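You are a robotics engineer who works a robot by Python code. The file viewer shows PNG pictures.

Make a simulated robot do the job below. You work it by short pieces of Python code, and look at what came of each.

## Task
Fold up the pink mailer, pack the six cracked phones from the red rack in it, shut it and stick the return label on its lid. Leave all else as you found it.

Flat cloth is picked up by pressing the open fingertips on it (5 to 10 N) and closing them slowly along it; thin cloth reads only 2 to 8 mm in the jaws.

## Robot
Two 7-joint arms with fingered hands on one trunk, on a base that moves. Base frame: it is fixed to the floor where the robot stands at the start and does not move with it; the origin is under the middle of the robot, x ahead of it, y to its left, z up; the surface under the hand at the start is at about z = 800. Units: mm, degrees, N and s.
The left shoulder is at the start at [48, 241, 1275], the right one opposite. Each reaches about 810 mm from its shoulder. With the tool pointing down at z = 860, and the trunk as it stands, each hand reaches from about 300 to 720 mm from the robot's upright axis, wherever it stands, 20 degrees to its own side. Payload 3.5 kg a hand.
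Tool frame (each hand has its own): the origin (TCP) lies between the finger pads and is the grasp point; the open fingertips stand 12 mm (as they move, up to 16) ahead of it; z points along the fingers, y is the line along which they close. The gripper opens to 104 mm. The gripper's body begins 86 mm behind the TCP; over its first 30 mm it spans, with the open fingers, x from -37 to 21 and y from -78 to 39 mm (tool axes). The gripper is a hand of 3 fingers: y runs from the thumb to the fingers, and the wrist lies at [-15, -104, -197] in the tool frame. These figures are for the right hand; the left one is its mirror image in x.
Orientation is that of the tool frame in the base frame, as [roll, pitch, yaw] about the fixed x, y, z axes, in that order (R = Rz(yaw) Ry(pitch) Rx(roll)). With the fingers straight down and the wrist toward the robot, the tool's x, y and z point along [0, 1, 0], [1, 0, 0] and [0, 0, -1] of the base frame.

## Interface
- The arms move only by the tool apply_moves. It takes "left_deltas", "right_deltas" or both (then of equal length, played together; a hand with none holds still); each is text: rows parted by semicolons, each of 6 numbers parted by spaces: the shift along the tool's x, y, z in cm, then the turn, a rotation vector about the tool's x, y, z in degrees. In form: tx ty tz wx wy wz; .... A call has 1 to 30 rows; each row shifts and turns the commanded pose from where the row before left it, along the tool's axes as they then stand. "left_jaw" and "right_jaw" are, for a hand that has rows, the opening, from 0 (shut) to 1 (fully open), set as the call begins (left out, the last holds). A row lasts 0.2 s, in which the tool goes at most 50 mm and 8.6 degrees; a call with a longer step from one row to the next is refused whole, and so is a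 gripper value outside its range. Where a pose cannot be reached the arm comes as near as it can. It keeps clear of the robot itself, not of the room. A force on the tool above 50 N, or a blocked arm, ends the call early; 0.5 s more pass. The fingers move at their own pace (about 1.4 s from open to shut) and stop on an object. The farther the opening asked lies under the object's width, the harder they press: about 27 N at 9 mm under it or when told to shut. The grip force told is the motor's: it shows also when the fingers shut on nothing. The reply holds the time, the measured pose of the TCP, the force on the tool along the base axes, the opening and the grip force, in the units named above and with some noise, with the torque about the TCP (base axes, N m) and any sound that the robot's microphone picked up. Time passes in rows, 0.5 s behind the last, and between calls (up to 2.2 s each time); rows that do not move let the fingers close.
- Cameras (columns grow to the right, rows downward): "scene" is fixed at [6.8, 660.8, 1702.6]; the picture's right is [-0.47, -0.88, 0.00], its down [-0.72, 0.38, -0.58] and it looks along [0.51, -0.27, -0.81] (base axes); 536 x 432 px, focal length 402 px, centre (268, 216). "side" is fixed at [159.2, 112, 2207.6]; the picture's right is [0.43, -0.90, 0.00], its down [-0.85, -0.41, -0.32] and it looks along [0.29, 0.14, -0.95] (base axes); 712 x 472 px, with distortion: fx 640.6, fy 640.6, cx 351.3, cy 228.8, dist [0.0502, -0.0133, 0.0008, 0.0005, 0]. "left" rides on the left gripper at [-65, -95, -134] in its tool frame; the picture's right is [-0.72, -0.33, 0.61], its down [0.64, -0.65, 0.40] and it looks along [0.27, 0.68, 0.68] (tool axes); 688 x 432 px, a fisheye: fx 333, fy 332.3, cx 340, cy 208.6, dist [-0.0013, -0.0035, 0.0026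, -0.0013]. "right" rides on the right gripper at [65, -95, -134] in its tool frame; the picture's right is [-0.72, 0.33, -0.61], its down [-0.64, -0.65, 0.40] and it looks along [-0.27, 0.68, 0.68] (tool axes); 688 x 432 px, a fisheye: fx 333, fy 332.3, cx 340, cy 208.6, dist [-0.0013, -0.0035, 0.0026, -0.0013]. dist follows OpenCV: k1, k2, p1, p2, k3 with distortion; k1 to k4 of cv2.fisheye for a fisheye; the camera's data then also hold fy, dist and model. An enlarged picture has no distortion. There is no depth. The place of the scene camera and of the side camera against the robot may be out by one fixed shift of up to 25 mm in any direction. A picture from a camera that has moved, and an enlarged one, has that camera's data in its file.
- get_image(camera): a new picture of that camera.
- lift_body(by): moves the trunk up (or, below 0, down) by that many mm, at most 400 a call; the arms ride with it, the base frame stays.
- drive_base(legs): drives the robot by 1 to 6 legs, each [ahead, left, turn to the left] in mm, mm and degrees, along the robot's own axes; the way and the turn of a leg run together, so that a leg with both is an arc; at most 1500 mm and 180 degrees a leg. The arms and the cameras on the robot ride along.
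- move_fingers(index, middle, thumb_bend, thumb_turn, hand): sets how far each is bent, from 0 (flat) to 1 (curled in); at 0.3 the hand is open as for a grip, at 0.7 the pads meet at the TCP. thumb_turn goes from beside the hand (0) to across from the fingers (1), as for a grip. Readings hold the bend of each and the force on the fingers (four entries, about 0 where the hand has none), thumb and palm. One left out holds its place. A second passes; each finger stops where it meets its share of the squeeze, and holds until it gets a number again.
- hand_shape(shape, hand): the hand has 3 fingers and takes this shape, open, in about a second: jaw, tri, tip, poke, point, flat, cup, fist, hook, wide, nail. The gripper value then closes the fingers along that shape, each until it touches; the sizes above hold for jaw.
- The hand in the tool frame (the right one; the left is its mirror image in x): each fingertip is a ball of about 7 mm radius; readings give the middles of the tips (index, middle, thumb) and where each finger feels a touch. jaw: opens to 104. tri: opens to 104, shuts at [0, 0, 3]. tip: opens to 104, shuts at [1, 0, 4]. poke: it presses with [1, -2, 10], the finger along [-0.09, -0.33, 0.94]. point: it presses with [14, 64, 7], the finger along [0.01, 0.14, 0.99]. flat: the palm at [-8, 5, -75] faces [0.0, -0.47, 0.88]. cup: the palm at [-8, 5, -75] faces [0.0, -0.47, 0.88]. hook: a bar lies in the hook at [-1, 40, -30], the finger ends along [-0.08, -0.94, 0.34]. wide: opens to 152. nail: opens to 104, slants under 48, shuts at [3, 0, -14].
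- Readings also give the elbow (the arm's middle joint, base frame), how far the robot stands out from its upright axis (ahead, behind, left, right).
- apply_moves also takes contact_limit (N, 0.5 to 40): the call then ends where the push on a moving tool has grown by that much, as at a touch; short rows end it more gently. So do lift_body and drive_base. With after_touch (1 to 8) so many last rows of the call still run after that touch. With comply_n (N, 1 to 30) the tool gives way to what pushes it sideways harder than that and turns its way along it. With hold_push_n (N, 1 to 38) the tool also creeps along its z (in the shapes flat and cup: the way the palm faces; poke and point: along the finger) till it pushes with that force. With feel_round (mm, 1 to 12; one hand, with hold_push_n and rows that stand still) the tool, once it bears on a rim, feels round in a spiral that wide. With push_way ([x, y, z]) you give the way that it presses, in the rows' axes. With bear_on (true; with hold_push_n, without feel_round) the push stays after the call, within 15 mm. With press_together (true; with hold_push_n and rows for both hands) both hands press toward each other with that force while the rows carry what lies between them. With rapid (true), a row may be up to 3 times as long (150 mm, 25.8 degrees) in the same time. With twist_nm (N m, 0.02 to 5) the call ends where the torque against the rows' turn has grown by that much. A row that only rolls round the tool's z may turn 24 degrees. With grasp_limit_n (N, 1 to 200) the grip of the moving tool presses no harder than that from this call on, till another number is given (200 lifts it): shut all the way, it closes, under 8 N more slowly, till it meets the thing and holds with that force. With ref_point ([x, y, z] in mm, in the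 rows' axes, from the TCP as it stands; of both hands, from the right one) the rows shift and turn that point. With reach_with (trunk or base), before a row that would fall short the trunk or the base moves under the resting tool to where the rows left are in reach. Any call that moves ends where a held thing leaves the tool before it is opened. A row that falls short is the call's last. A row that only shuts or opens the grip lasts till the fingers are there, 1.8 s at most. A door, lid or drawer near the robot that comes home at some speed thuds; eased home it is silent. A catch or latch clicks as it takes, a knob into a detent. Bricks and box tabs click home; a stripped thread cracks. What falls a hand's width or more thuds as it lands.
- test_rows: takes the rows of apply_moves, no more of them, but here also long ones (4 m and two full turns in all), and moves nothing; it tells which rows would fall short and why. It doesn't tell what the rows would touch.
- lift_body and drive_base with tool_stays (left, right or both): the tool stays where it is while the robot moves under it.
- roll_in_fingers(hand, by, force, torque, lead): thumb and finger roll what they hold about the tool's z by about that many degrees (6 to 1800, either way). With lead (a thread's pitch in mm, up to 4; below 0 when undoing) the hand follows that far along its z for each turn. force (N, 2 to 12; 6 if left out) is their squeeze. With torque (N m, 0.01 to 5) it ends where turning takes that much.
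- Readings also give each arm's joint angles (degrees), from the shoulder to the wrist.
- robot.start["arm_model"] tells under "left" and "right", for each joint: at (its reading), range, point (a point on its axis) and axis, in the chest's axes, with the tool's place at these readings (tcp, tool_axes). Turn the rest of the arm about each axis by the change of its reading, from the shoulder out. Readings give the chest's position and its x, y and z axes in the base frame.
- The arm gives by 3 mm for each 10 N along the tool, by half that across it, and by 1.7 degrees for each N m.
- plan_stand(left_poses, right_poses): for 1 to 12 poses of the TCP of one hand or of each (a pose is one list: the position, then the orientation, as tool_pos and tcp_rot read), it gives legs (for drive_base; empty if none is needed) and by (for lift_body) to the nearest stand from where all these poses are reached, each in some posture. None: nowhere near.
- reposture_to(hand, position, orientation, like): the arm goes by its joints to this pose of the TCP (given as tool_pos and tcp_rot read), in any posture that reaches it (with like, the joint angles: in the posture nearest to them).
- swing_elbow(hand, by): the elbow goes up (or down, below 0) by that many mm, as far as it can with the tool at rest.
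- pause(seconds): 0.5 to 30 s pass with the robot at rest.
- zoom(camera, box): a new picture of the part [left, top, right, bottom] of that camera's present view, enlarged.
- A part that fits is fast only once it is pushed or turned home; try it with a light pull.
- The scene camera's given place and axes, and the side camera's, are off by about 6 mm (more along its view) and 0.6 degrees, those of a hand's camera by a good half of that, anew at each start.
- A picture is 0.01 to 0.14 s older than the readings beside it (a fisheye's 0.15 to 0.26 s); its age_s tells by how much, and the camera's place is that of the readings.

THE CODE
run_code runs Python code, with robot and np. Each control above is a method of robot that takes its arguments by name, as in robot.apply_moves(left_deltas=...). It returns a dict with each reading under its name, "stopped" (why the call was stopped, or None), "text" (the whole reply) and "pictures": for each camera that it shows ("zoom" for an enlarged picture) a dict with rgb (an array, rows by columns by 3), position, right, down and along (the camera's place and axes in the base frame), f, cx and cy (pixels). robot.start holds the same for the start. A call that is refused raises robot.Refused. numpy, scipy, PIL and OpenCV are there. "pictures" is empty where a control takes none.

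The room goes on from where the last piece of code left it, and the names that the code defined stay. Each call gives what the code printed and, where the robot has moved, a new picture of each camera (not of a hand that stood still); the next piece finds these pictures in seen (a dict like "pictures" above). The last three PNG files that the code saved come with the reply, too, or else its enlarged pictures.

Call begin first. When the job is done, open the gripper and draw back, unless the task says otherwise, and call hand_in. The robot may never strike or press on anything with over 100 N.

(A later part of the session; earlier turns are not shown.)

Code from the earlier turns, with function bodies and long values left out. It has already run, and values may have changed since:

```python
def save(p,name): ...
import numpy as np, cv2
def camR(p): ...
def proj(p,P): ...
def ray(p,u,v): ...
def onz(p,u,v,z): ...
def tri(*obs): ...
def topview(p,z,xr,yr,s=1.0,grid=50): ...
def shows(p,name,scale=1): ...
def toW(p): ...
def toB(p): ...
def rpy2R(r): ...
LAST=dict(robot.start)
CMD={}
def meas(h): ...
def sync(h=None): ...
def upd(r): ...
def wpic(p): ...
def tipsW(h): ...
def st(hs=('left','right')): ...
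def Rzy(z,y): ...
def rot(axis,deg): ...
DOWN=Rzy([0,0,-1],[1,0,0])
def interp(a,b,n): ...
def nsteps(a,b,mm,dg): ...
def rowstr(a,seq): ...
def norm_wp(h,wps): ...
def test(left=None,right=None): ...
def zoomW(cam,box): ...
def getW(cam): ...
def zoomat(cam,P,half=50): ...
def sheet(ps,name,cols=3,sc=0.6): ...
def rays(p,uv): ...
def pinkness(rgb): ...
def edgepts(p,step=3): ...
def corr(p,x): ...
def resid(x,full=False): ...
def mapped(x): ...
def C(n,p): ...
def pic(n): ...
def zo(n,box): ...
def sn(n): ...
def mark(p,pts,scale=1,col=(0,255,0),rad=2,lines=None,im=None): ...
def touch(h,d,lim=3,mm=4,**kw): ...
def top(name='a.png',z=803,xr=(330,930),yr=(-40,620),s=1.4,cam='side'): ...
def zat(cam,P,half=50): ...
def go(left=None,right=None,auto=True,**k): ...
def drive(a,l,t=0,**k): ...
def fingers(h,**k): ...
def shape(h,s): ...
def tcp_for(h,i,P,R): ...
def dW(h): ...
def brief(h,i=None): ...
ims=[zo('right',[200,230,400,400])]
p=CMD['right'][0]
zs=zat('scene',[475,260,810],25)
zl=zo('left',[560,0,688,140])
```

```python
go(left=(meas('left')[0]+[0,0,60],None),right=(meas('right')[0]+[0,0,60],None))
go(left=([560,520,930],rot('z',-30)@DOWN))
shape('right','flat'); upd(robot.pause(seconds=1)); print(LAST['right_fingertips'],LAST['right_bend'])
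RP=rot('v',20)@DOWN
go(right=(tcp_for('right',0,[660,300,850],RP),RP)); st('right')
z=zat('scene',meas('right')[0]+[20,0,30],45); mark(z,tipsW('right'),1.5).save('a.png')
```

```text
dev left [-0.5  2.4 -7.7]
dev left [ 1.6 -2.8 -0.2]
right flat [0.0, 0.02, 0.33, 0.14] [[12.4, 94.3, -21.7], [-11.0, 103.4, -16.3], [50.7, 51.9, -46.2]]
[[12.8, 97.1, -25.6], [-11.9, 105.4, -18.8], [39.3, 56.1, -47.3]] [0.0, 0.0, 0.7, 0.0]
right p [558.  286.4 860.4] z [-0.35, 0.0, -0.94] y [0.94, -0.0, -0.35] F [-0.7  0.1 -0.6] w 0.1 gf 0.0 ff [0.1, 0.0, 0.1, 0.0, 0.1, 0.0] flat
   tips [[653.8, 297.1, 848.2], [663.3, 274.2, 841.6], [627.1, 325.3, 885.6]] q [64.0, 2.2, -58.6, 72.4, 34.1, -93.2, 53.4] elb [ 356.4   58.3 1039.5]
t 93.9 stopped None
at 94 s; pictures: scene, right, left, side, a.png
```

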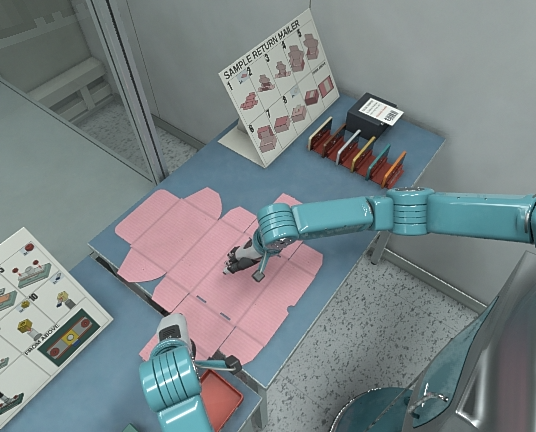

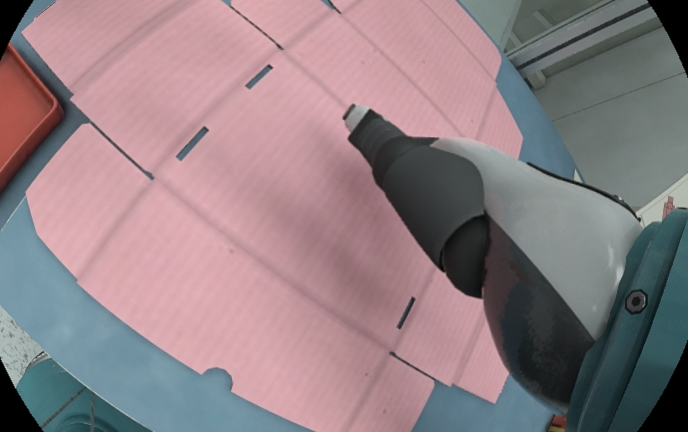

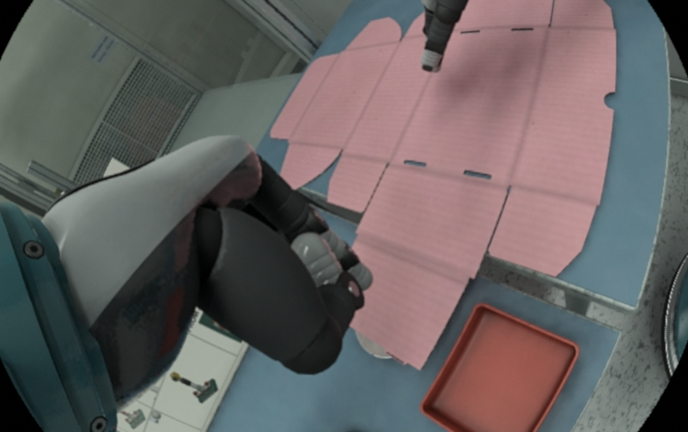

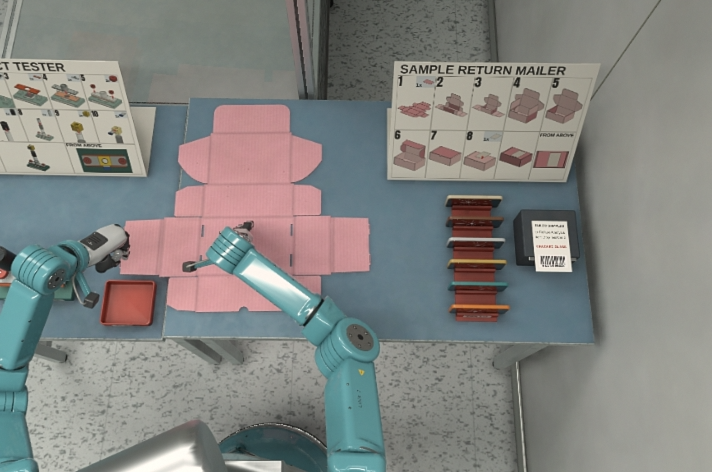

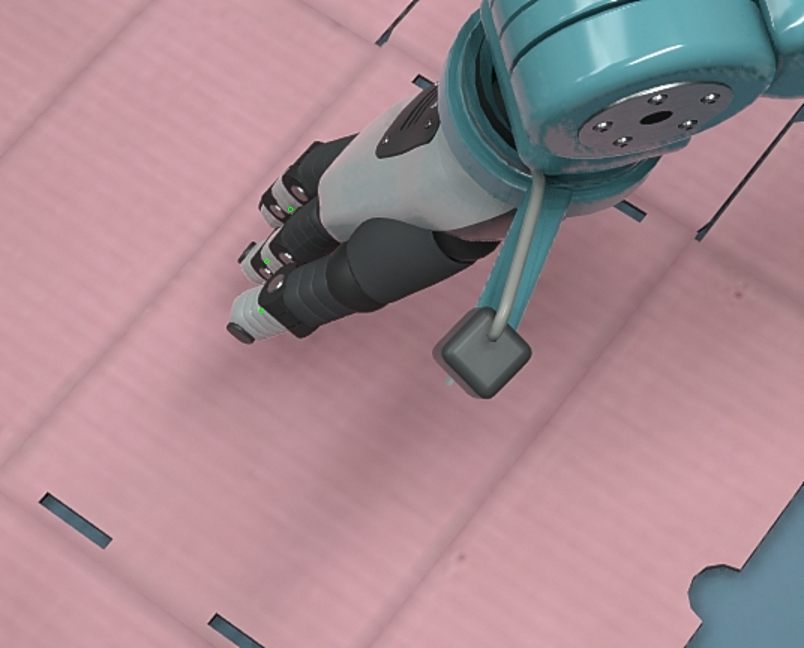

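```python
go(right=(tcp_for('right',1,[665,290,820],RP),RP))
touch('right',[0,0,-16],2,2)
go(right=CMD['right'],hold=4,hold_push_n=5,push_way=dW('right')); brief('right',1)
go(right=(CMD['right'][0]+[-40,0,0],None),mm=5,hold_push_n=5,push_way=dW('right')); brief('right',1)
top();
```

```text
>> stopped in row 8 (right hand): the force on the tool changed by as much as was asked
right tip [668.4 292.4 808.6] F [0.7 0.  1.4] ff [0.0, 2.1, 0.0, 0.0, 0.1, 0.1] 
right tip [628.4 293.  808.6] F [ 1.4 -0.   5.2] ff [0.0, 5.6, 0.1, 0.1, 0.0, 0.0]
at 100 s; pictures: scene, right, side, a.png
```

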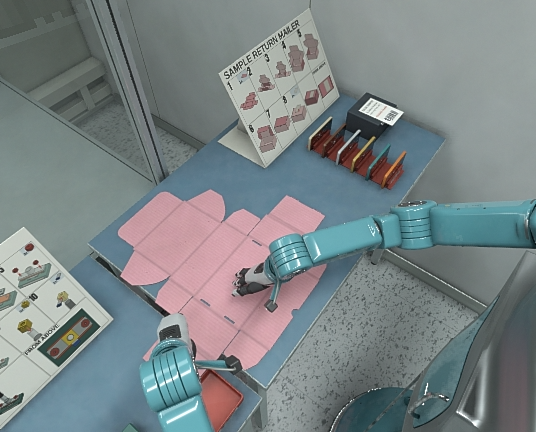

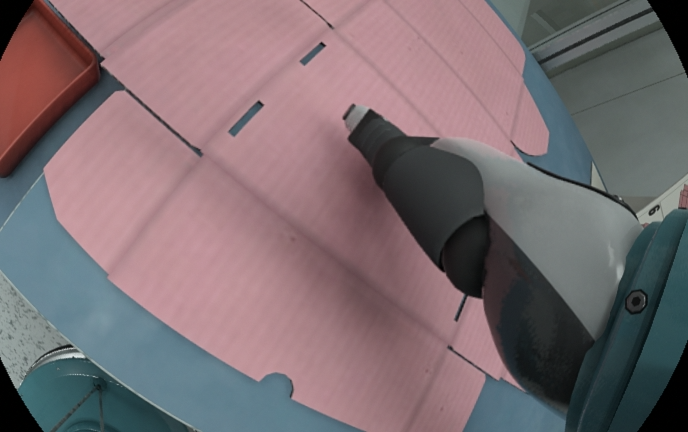

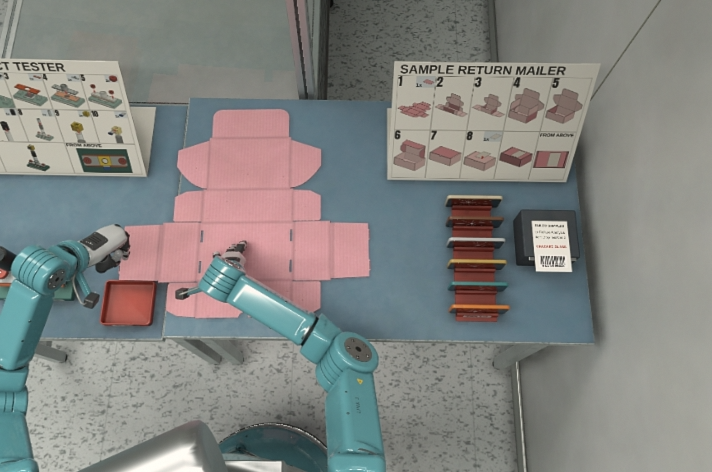

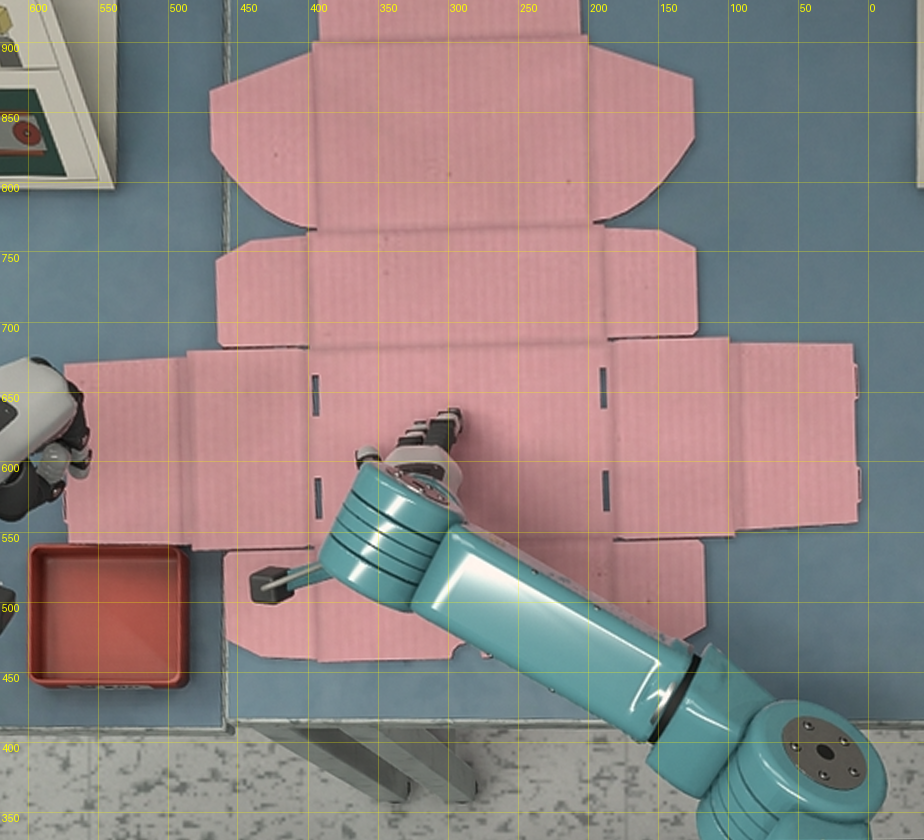

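```python
go(right=CMD['right'],hold=6,hold_push_n=8,push_way=dW('right'),auto=False); brief('right',1)
go(right=(CMD['right'][0]+[-40,0,0],None),mm=5,hold_push_n=8,push_way=dW('right')); brief('right',1)
top();
```

```text
right tip [627.2 293.1 807.9] F [-1.  -0.4  8.8] ff [0.0, 9.0, 0.1, 0.0, 0.1, 0.0] 
right tip [589.8 293.9 806.2] F [ 1.3 -0.5  6.1] ff [0.1, 7.4, 0.0, 0.0, 0.1, 0.0]
at 104 s; pictures: scene, right, side, a.png
```

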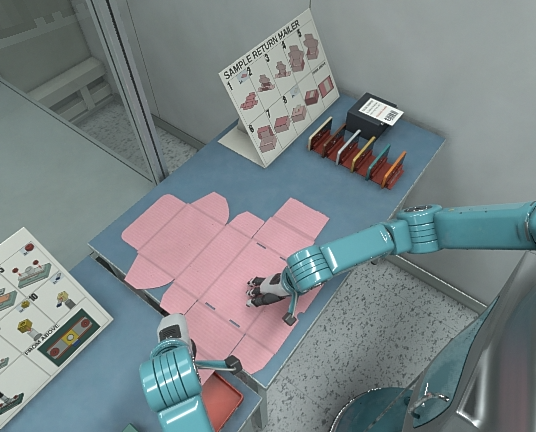

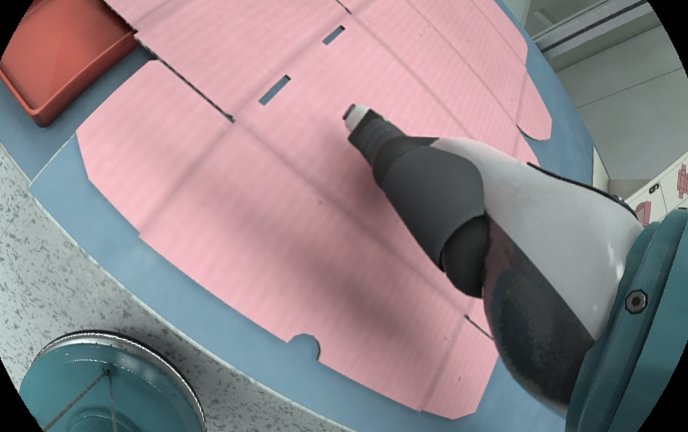

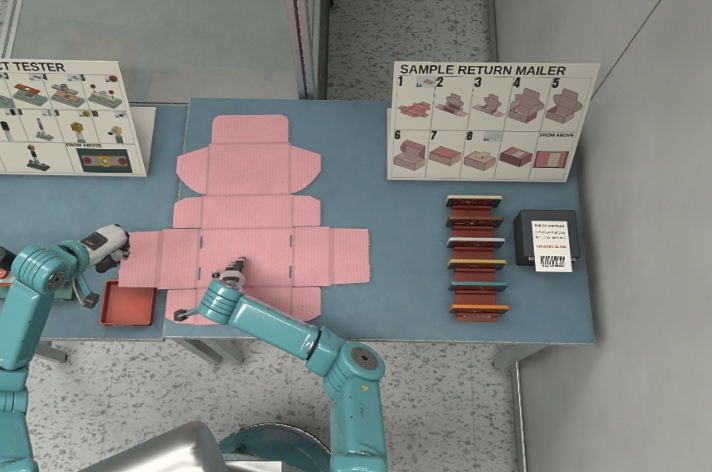

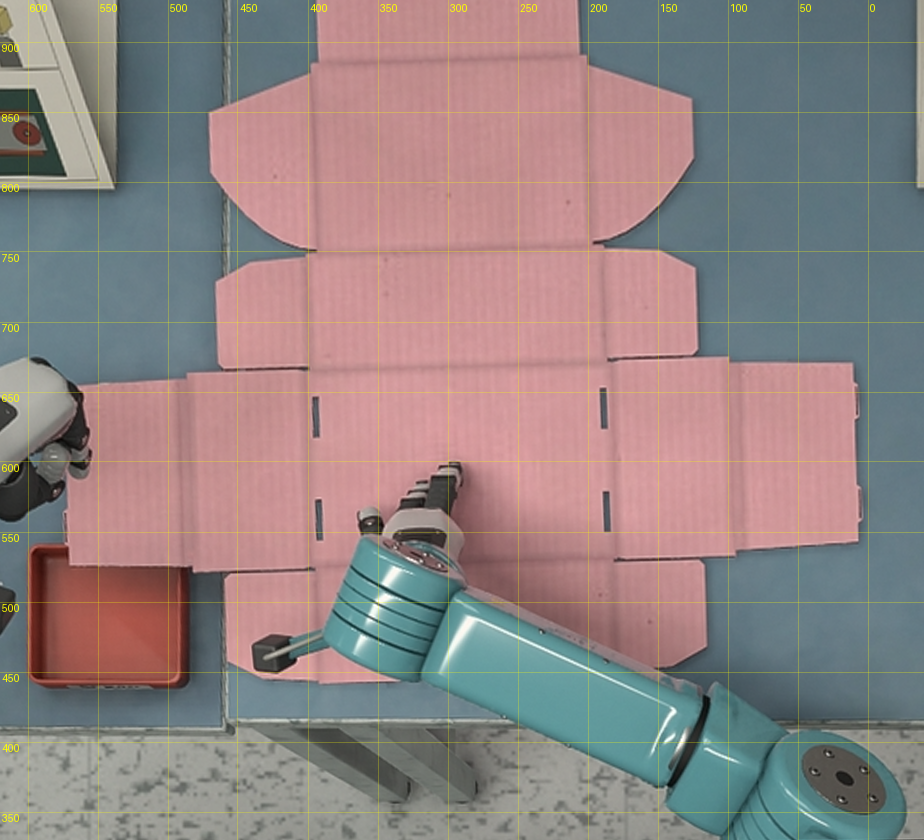

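```python
go(right=(meas('right')[0]+[0,0,70],None))
shape('right','poke')
RH=rot('v',-20)@DOWN
upd(robot.pause(seconds=0.7)); print(LAST['right_fingertips'],LAST['left_fingertips'])
def tip_go(h,i,P,R,**k): return go(**{h:(tcp_for(h,i,P,R),R)},**k)
go(right=(tcp_for('right',0,[690,55,870],RH),RH),left=(tcp_for('left',0,[677,528,870],RH),RH))
go(right=(tcp_for('right',0,[690,55,815],RH),RH),left=(tcp_for('left',0,[677,528,815],RH),RH))
touch('right',[0,0,-14],1.5,2); brief('right',0); print(LAST.get('right_touch'))
tip_go('left',0,[677,528,802],RH,mm=4); brief('left',0)
st()
```

```text
dev right [ 1.7 -0.3 -4.4]
right poke [0.66, 0.91, 1.0, 0.95] [[0.7, 6.3, 5.5], [-9.4, -3.8, -44.3], [10.2, 0.7, -38.7]]
[[2.7, -2.5, 2.1], [-9.2, -3.0, -47.5], [6.1, -3.2, -41.5]] [[-1.3, 0.2, 3.0], [9.4, -4.4, -47.4], [-5.5, -3.4, -41.1]]
dev right [-0.9 -2.   3.2]
dev left [-2.4  0.2  3. ]
>> stopped in row 6 (right hand): the force on the tool changed by as much as was asked
right tip [692.9  56.1 806.4] F [0.5 0.3 0.5] ff [0.7, 0.1, 0.0, 0.1, 0.1, 0.0] stopped in row 6 (right hand): the force on the tool changed by as much as was asked; the commanded pose now lies on the row's line, as far along as the tool got
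[[4.0, 1.4, 10.1], None, None]
left tip [678.5 527.9 801. ] F [ 0.7  1.3 -0.1] ff [0.0, 0.1, 0.1, 0.0, 0.0, 0.0] 
left p [677.3 529.2 803.8] z [0.34, -0.0, -0.94] y [0.94, -0.01, 0.34] F [ 0.7  1.3 -0.1] w 0.0 gf 0.2 ff [0.0, 0.1, 0.1, 0.0, 0.0, 0.0] poke
   tips [[678.5, 527.9, 801.0], [657.2, 538.7, 846.9], [660.2, 523.7, 841.3]] q [31.5, 17.1, -18.3, 80.6, 5.4, -43.9, 20.5] elb [237.2 601.6 937.8]
right p [690.7  54.1 808.9] z [0.34, 0.0, -0.94] y [0.94, 0.0, 0.34] F [-0.4 -0.1  0.4] w 0.1 gf 0.1 ff [0.5, 0.0, 0.1, 0.1, 0.0, 0.0] poke
   tips [[693.1, 56.2, 806.5], [671.6, 44.8, 852.5], [673.7, 59.6, 846.9]] q [53.7, 34.6, -63.7, 77.3, 6.5, -41.4, 63.5] elb [ 292.3 -107.4 1019.4]
t 113.4 stopped None
at 113 s; pictures: scene, right, left, side
```

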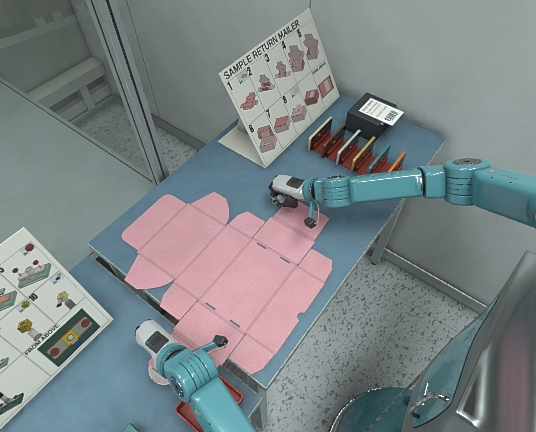

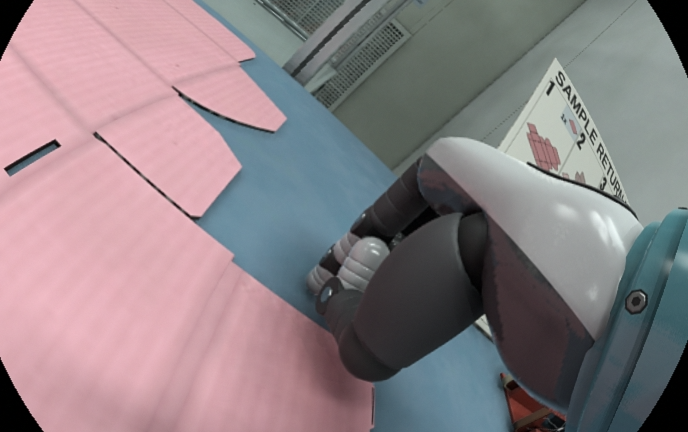

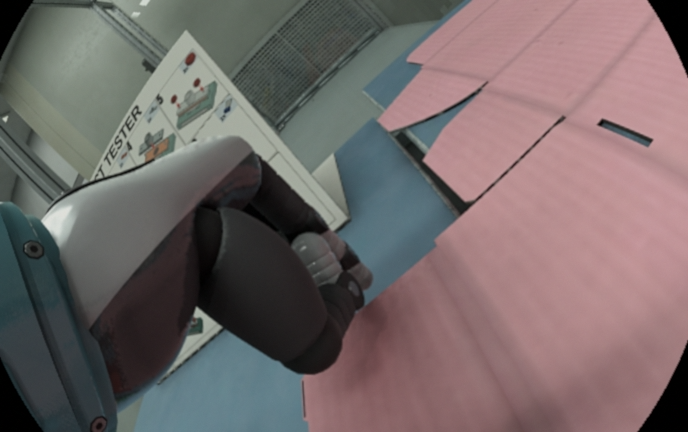

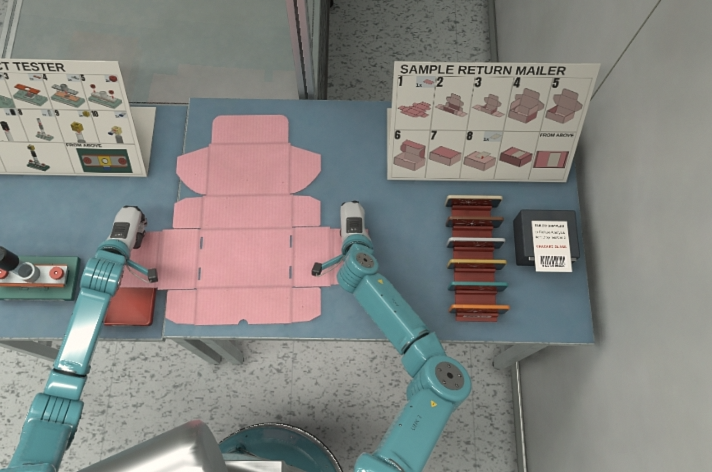

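```python
go(right=(CMD['right'][0]+[-15,0,0.3],RH),left=(CMD['left'][0]+[-5,0,2.5],RH),mm=5)
pr=CMD['right'][0]+[0,0,0]; pl=CMD['left'][0].copy()
go(right=(pr+[-68,0,0],RH),left=(pl+[-62,0,0],RH),mm=6,auto=False); brief('right',0); brief('left',0)
top(xr=(280,880));
```

```text
right tip [610.3  57.3 808. ] F [ 0.1 -1.   1. ] ff [2.2, 0.0, 0.1, 0.0, 0.1, 0.0] 
left tip [609.2 528.4 804.8] F [ 0.6  0.4 -0.3] ff [0.2, 0.0, 0.0, 0.0, 0.0, 0.0]
at 118 s; pictures: scene, right, left, side, a.png
```

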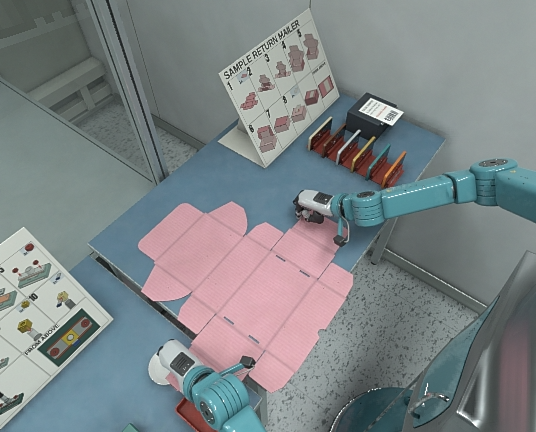

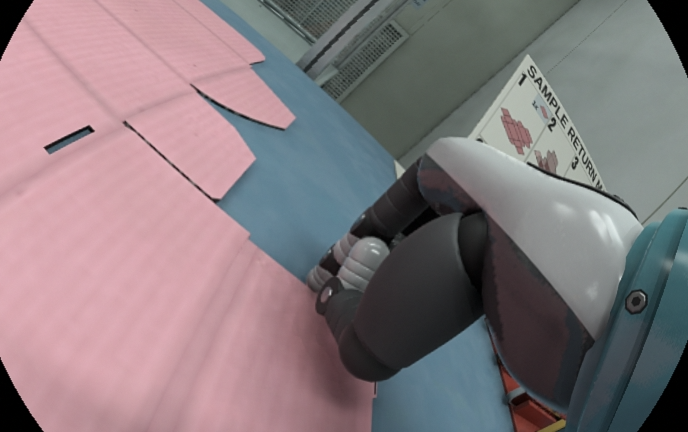

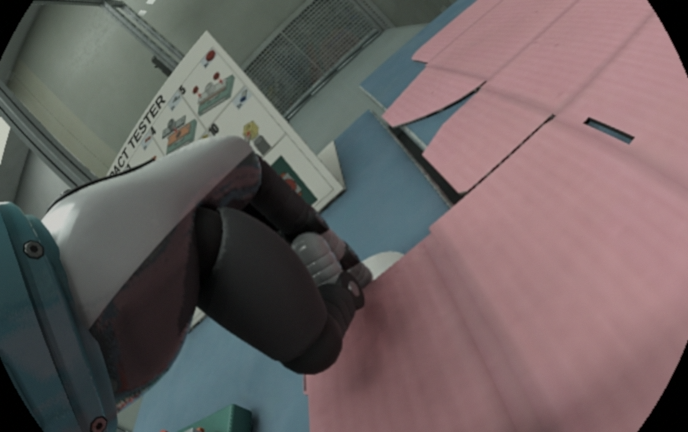

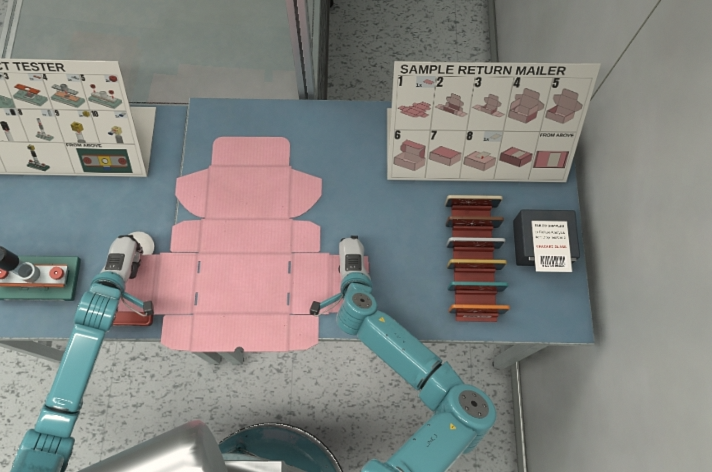

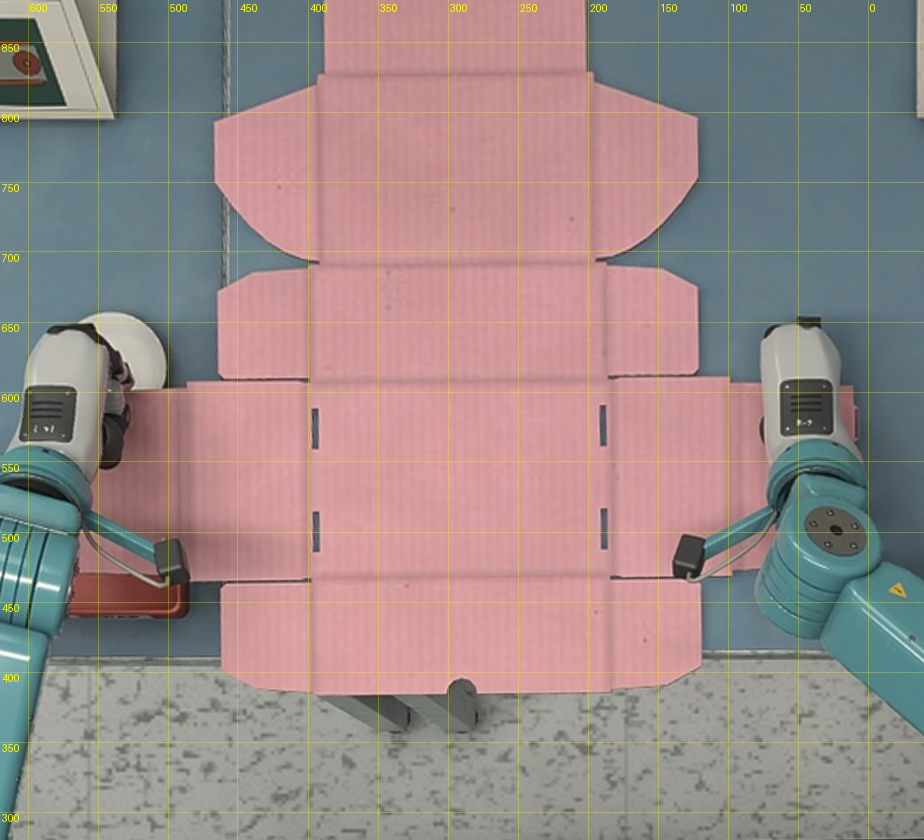

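```python
pr=CMD['right'][0].copy(); pl=CMD['left'][0].copy()
go(right=(pr+[-77,0,-0.5],RH),left=(pl+[-74,0,0],RH),mm=6,auto=False); brief('right',0); brief('left',0)
pr=CMD['right'][0].copy(); pl=CMD['left'][0].copy()
go(right=[(pr+[8,0,3],RH),(pr+[8,0,100],RH)],left=[(pl+[8,0,3],RH),(pl+[8,0,100],RH)],mm=20,auto=False)
drive(-90,0)
top(xr=(280,880)); st()
```

```text
right tip [531.2  56.  806.4] F [ 0.6 -0.3  0.5] ff [0.6, 0.1, 0.0, 0.0, 0.0, 0.0] 
left tip [536.5 526.5 803.1] F [-0.2 -0.6  0. ] ff [0.2, 0.0, 0.1, 0.1, 0.1, 0.0] 
base [-66.9 285.7] -0.1 None
left p [449.5 528.4 906. ] z [0.35, -0.0, -0.94] y [0.94, 0.0, 0.35] F [-0.6 -0.3 -1. ] w 0.0 gf 0.1 ff [0.0, 0.1, 0.0, 0.0, 0.0, 0.0] poke
   tips [[452.1, 526.3, 903.6], [429.0, 538.0, 948.9], [432.1, 523.1, 943.4]] q [13.3, 24.3, -10.5, 126.9, 6.5, -71.6, 24.0] elb [ 59.7 645.4 920.5]
right p [446.5  54.7 908.6] z [0.34, 0.0, -0.94] y [0.94, 0.0, 0.34] F [ 0.1  0.  -0.6] w 0.1 gf 0.1 ff [0.0, 0.0, 0.0, 0.0, 0.1, 0.1] poke
   tips [[447.6, 58.1, 906.1], [427.5, 45.4, 952.2], [429.6, 60.2, 946.6]] q [43.1, 55.9, -56.3, 127.7, 7.4, -69.3, 69.0] elb [ 123.6 -189.7 1048.2]
t 123.8 stopped None
at 124 s; pictures: scene, right, left, side, a.png
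```

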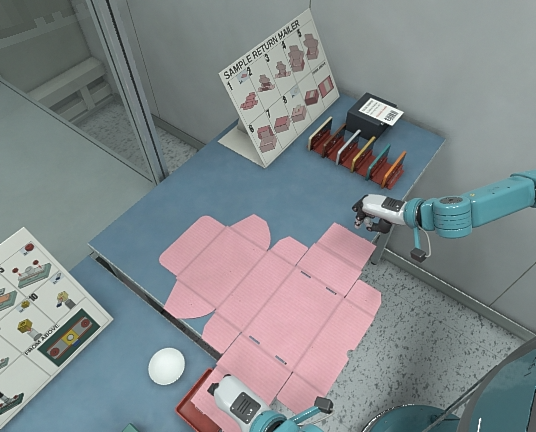

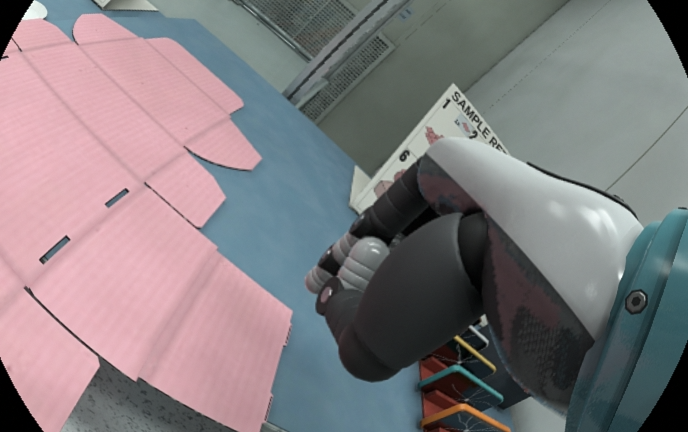

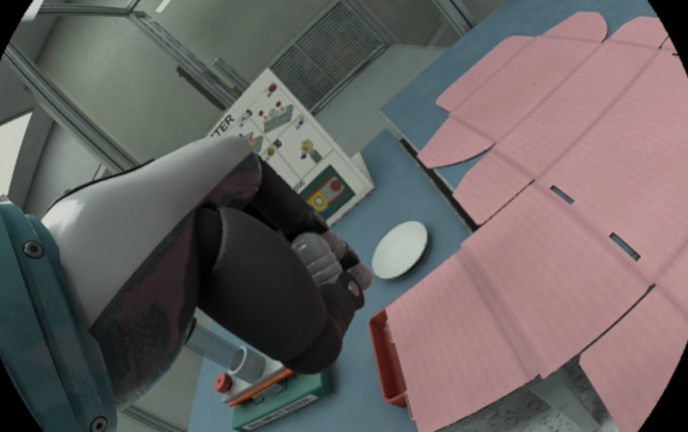

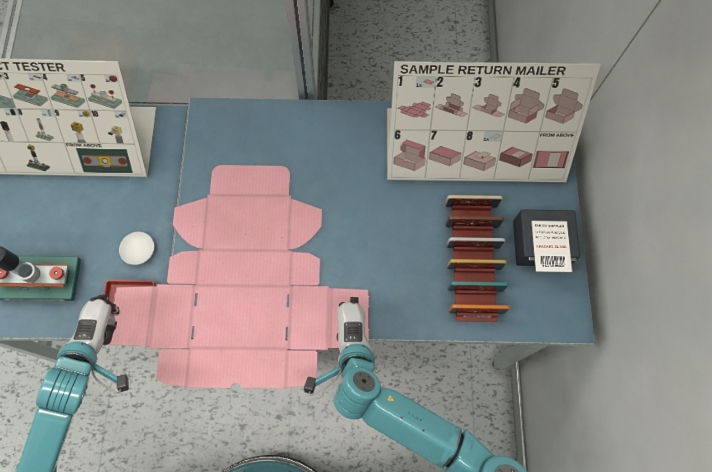

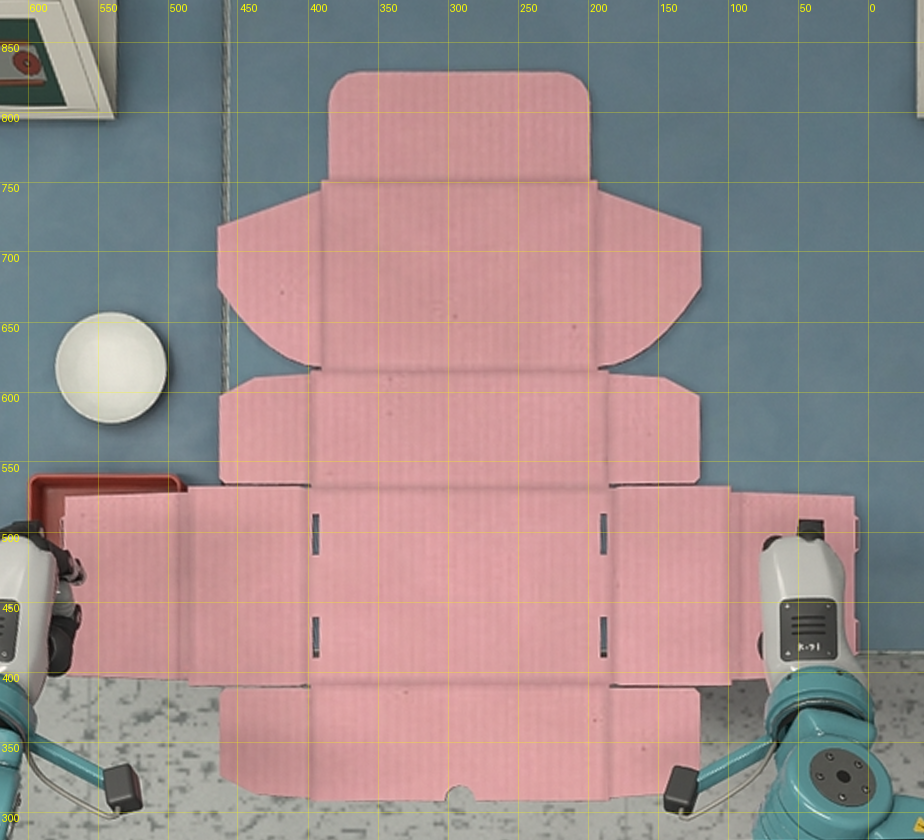

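```python
drive(-50,0)
shape('left','jaw'); shape('right','nail')
go(right=CMD['right'],right_jaw=0.45,hold=2); fingers('right',index=0.15,middle=0.15)
RL=rot('z',-90)@DOWN
test(left=[([480,365,900],RL),([480,365,816],RL)])
go(left=([480,365,880],RL),left_jaw=0.05)
go(left=([480,365,822],RL),hold=1)
touch('left',[0,0,-12],2,2)
go(left=(CMD['left'][0]+[0,0,-1.5],None),hold=2,auto=False); st('left')
upd(robot.pause(seconds=0.5)); print(LAST['right_fingertips'])
UF,ZC=391.5,801.7
def fw(th,r=65,v=235,off=9.5):
    t=np.radians(th); return np.array([UF-r*np.cos(t)-off*np.sin(t),v,ZC+r*np.sin(t)-off*np.cos(t)])
def fR(th): return rot('z',20)@rot('v',-np.interp(th,[0,90,130],[35,5,0]))@DOWN
TT=np.array(LAST['right_fingertips'][2])
def fpose(th,**k): R=fR(th); return (fw(th,**k)-R@TT,R)
test(right=[(fw(0)+[-50,0,100]-fR(0)@TT,fR(0)),(fw(0)+[-45,0,-8]-fR(0)@TT,fR(0))]+[fpose(t) for t in (0,30,60,90,110,130)])
```

```text
base [-110.2  282.9] -0.3 None
left jaw [0.31, 0.35, 0.34, 0.98] [[-4.9, 57.3, 3.0], [10.7, 51.5, 4.8], [-0.9, -54.9, 2.6]]
right nail [0.33, 0.93, 0.34, 0.98] [[-0.3, 52.8, 4.4], [-9.2, -3.0, -47.5], [0.1, -56.2, 2.8]]
right [0.42, 0.73, 0.39, 1.0] [[8.0, 47.6, -4.8], [-10.5, 16.2, -15.8], [0.9, -31.0, -14.0]]
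every row is in reach
left fingertips at the last pose, as now bent (base frame): [[302.0, 478.0, 813.0], [318.0, 483.0, 812.0], [258.0, 587.0, 814.0]]
>> stopped in row 5 (left hand): the force on the tool changed by as much as was asked
left p [480.3 364.8 814.7] z [-0.0, 0.0, -1.0] y [0.0, -1.0, -0.0] F [-1.7  0.3  3.6] w 6.7 gf 0.0 ff [0.2, 0.0, 0.0, 0.0, 4.0, 0.0] jaw
   tips [[474.2, 355.8, 810.8], [491.4, 354.7, 811.5], [479.3, 376.5, 812.5]] q [66.8, 5.0, -39.7, 33.8, 72.0, -76.6, -79.3] elb [ 225.7  530.7 1055.6]
t 137.1 stopped None
[[8.3, 78.8, -7.5], [-10.8, 84.3, -2.8], [0.9, -31.0, -14.0]]
every row is in reach
right fingertips at the last pose, as now bent (base frame): [[361.0, 474.0, 851.0], [378.0, 464.0, 846.0], [288.0, 391.0, 857.0]]
at 138 s; pictures: scene, right, left, side
```

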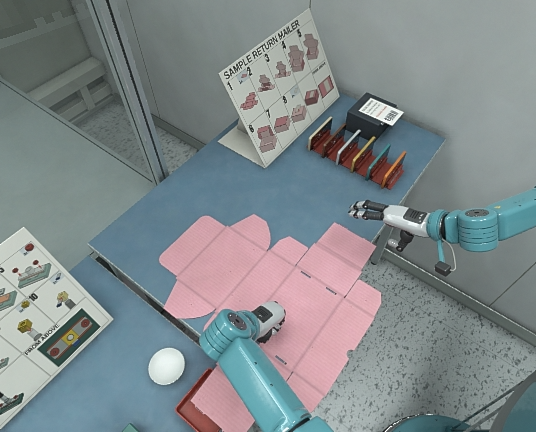

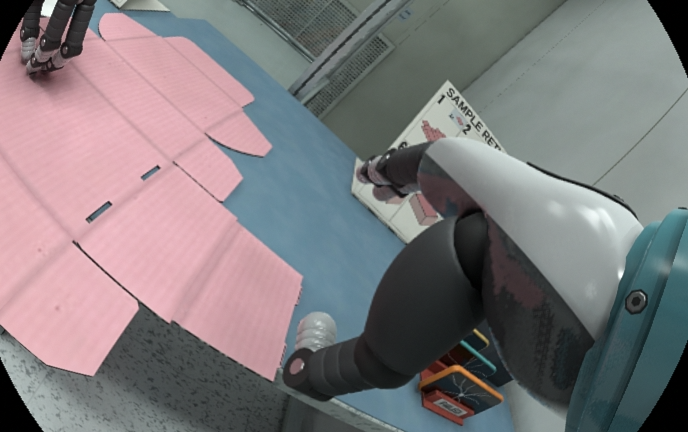

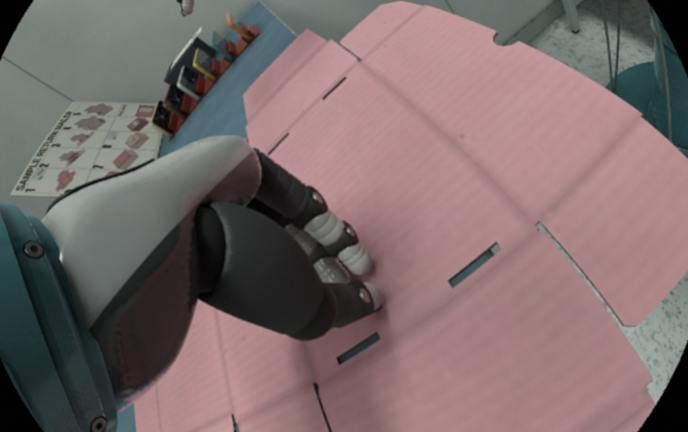

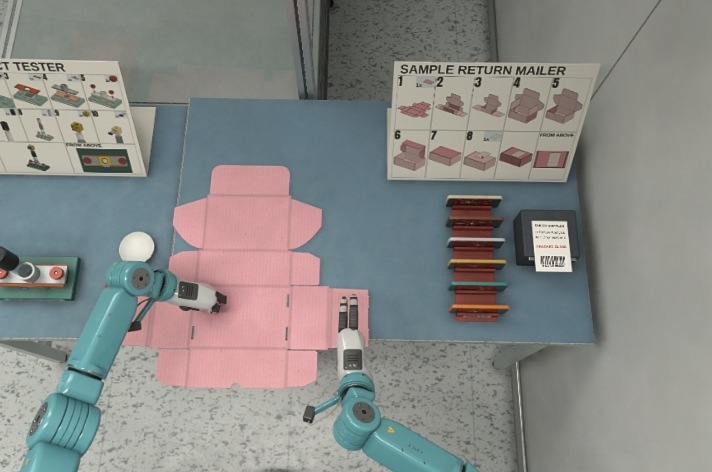

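```python
def T_rot(axis,pt,deg):
    R=rot(axis,deg); T=np.eye(4); T[:3,:3]=R; T[:3,3]=np.asarray(pt,float)-R@np.asarray(pt,float); return T
BOX=dict(u=461.5,v=292.,yaw=0.,z=801.7)
ANG={k:0. for k in 'F B L T eFL eFR eBL eBR dL dR SL SR s1L s1R s2L s2R'.split()}
def panels(A=None,B=None,**over):
    A={**ANG,**(A or {}),**over}; B={**BOX,**(B or {})}
    T0=np.eye(4); T0[:3,:3]=rot('z',B['yaw']); T0[:3,3]=[B['u'],B['v'],B['z']]
    P={}
    def add(n,T,pts,s=1): 
        q=np.array([[a,b*s,0,1] for a,b in pts+[pts[0]]],float); P[n]=(q@T.T)[:,:3]
    add('base',T0,[(-70,-110),(70,-110),(70,110),(-70,110)])
    TF=T0@T_rot('v',[-70,0,0],A['F']); add('F',TF,[(-70,-106),(-153,-106),(-153,-10),(-143,0),(-153,10),(-153,106),(-70,106)])
    TB=T0@T_rot('v',[70,0,0],-A['B']); add('B',TB,[(70,-106),(153,-106),(153,106),(70,106)])
    TL=TB@T_rot('v',[153,0,0],-A['L']); add('L',TL,[(153,-98),(289,-98),(289,98),(153,98)])
    TK=TL@T_rot('v',[289,0,0],-A['T']); add('T',TK,[(289,-93),(348,-93),(361,-87),(367,-74),(367,74),(361,87),(348,93),(289,93)])
    for s,n in ((1,'L'),(-1,'R')):
        add('eF'+n,TF@T_rot('u',[0,106*s,0],s*A['eF'+n]),[(-72,106),(-72,171),(-134,171),(-147,146),(-150,106)],s)
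        add('eB'+n,TB@T_rot('u',[0,106*s,0],s*A['eB'+n]),[(72,106),(72,171),(134,171),(147,146),(150,106)],s)
        add('d'+n,TL@T_rot('u',[0,97*s,0],s*A['d'+n]),[(155,97),(159,117),(171,137),(191,156),(214,172),(256,172),(282,97)],s)
        TS=T0@T_rot('u',[0,110*s,0],s*A['S'+n]); add('S'+n,TS,[(-71,110),(-71,193),(71,193),(71,110)],s)
        T1=TS@T_rot('u',[0,193*s,0],s*A['s1'+n]); add('s1'+n,T1,[(-67,193),(-67,201),(67,201),(67,193)],s)
        T2=T1@T_rot('u',[0,201*s,0],s*A['s2'+n]); add('s2'+n,T2,[(-67,201),(-64,281),(-50,281),(-49,284),(-24,284),(-23,281),(23,281),(24,284),(49,284),(50,281),(64,281),(67,201)],s)
    return P
def overlay(p,scale=1,keys=None,im=None,col=(0,255,0),**k):
    P=panels(**k); return mark(p,None,scale,lines=[v for n,v in P.items() if keys is None or n in keys],im=im,col=col)
go(right=[(fw(0)+[-50,0,110]-fR(0)@TT,fR(0)),(fw(0)+[-45,0,-8]-fR(0)@TT,fR(0))])
go(right=(fw(0)+[0,0,-8]-fR(0)@TT,fR(0)),mm=10); brief('right',2)
for t in (0,10,20,35,50):
    go(right=fpose(t),mm=6,hold=2); brief('right',2); print(LAST['left_finger forces'])
ims=[np.array(overlay(pic('left'),F=50)),np.array(overlay(pic('right'),F=50))]
go(right=[fpose(t) for t in (35,20,10,0)],mm=6,hold=2); brief('right',2)
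ims+=[np.array(overlay(pic('left'),F=25)),np.array(overlay(pic('right'),F=25))]
sheet(ims,'a.png',2,1)
```

```text
right tip [327.4 234.4 784.1] F [-0.5 -0.2 -0.2] ff [0.1, 0.0, 0.0, 0.0, 0.1, 0.1] 
right tip [324.9 234.6 792.8] F [-0.6  0.4 -0.2] ff [0.1, 0.0, 0.1, 0.1, 0.3, 0.1] 
[0.1, 0.0, 0.0, 0.0, 4.2, 0.0]
right tip [326.9 234.1 803. ] F [-0.8 -0.7 -1.8] ff [0.0, 0.0, 0.1, 0.0, 1.9, 0.0] 
[2.8, 0.1, 0.0, 0.1, 1.3, 0.0]
right tip [327.3 235.1 814.9] F [-2.2 -0.3 -3. ] ff [0.0, 0.0, 0.0, 0.0, 3.3, 0.0] 
[6.4, 0.0, 0.0, 0.0, 0.3, 0.1]
right tip [332.2 234.9 831.1] F [-2.1 -2.2 -3.4] ff [0.1, 0.1, 0.0, 0.0, 4.1, 0.0] 
[7.8, 0.1, 0.0, 0.0, 1.1, 0.0]
right tip [340.  233.3 843.4] F [-4.1 -1.2 -3.7] ff [0.0, 0.0, 0.1, 0.0, 4.5, 0.1] 
[9.8, 0.0, 0.0, 0.0, 0.1, 0.0]
right tip [326.9 235.3 792.9] F [ 0.8  0.1 -0.6] ff [0.0, 0.1, 0.1, 0.0, 0.1, 0.1]
at 151 s; pictures: scene, right, side, a.png
```

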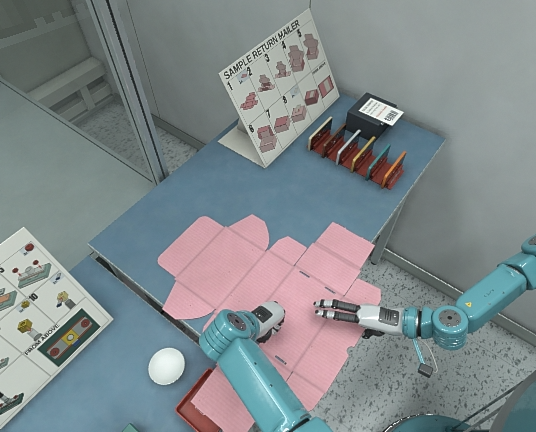

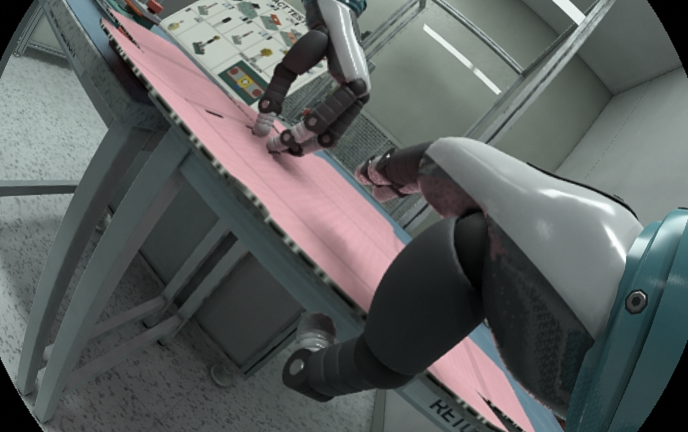

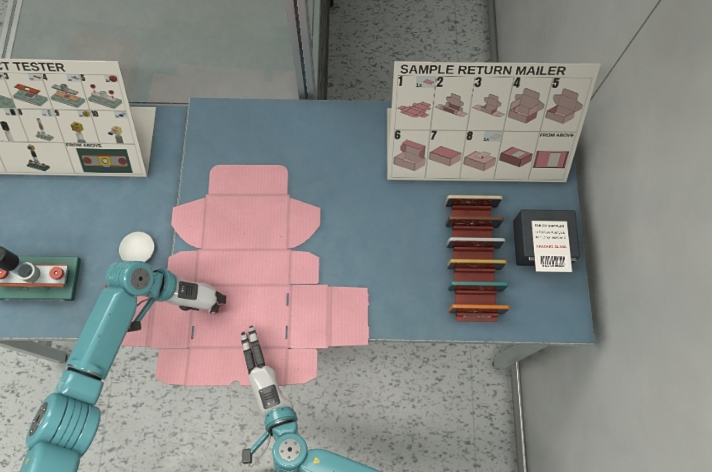

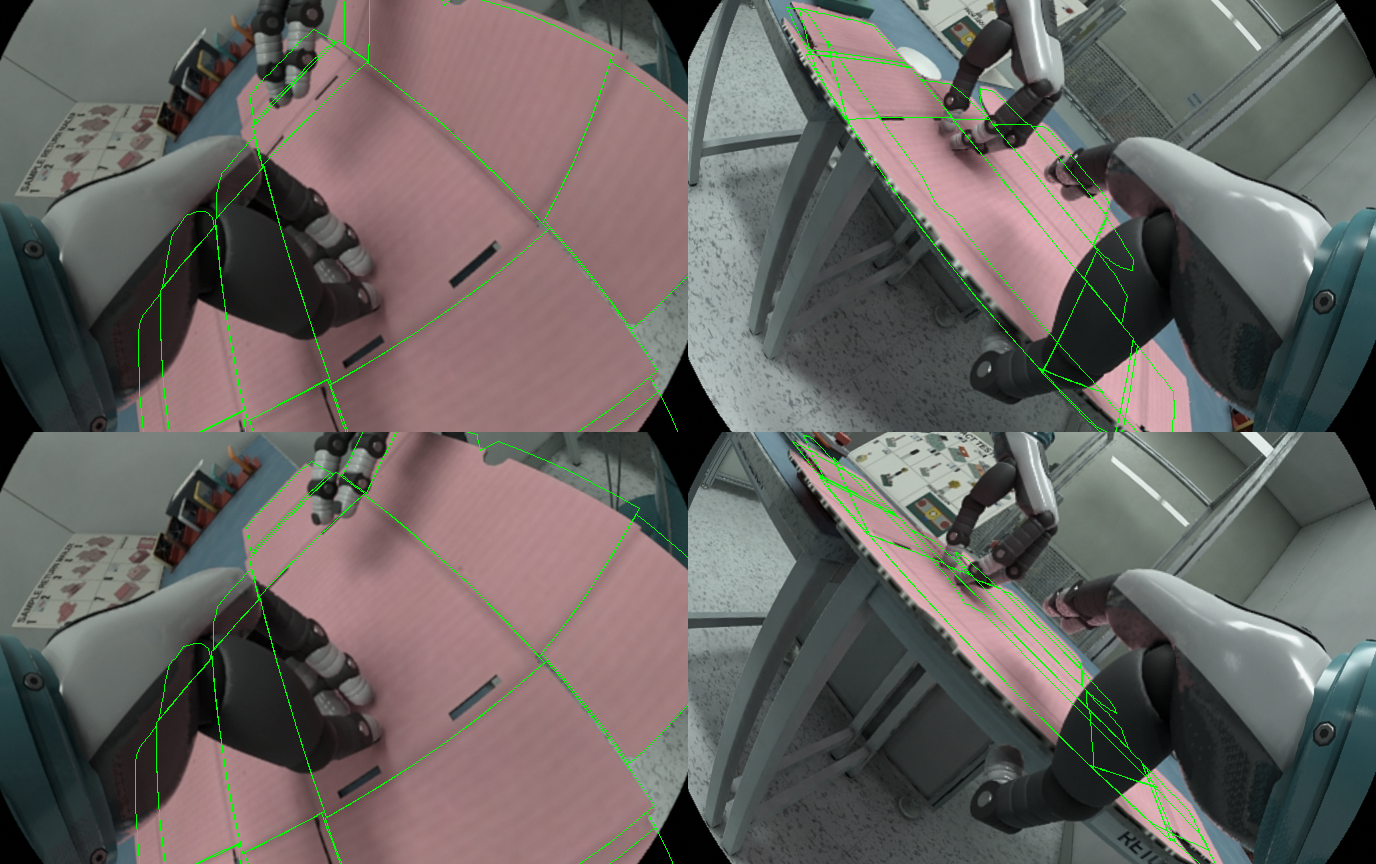

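```python
go(right=[(fw(0)+[-45,0,-8]-fR(0)@TT,fR(0)),(fw(0)+[-50,0,110]-fR(0)@TT,fR(0))])
go(left=(meas('left')[0]+[0,0,90],None))
go(right=([430,80,920],RH),left=([430,540,930],rot('z',-45)@DOWN))
shape('right','poke'); shape('left','flat')
def boxzoom(cam,c=None,half=None):
    c=c if c is not None else [BOX['u']+30,BOX['v'],850]
    return zat(cam,c,half or (105 if cam=='side' else 105))
def views(name='a.png',c=None,half=None,sc=1.0,**k):
    a=boxzoom('side',c,half); b=boxzoom('scene',c,half)
    sheet([np.array(overlay(a,sc,**k)),np.array(overlay(b,1.1*sc,**k))],name,2,1); return a,b
ANG['F']=19; BOX.update(u=464,v=294,yaw=0.4)
a,b=views(sc=1.2); top('b.png',xr=(280,880));
```

```text
dev left [ 3.1  0.9 -1.3]
right poke [0.67, 0.9, 1.0, 0.93] [[2.2, 6.1, 5.3], [-9.0, -3.1, -40.7], [11.9, 1.9, -38.9]]
left flat [0.04, 0.03, 0.32, 0.12] [[-10.7, 92.2, -20.4], [11.1, 102.1, -15.1], [-44.7, 53.7, -45.4]]
at 158 s; pictures: scene, right, left, side, a.png, b.png
```

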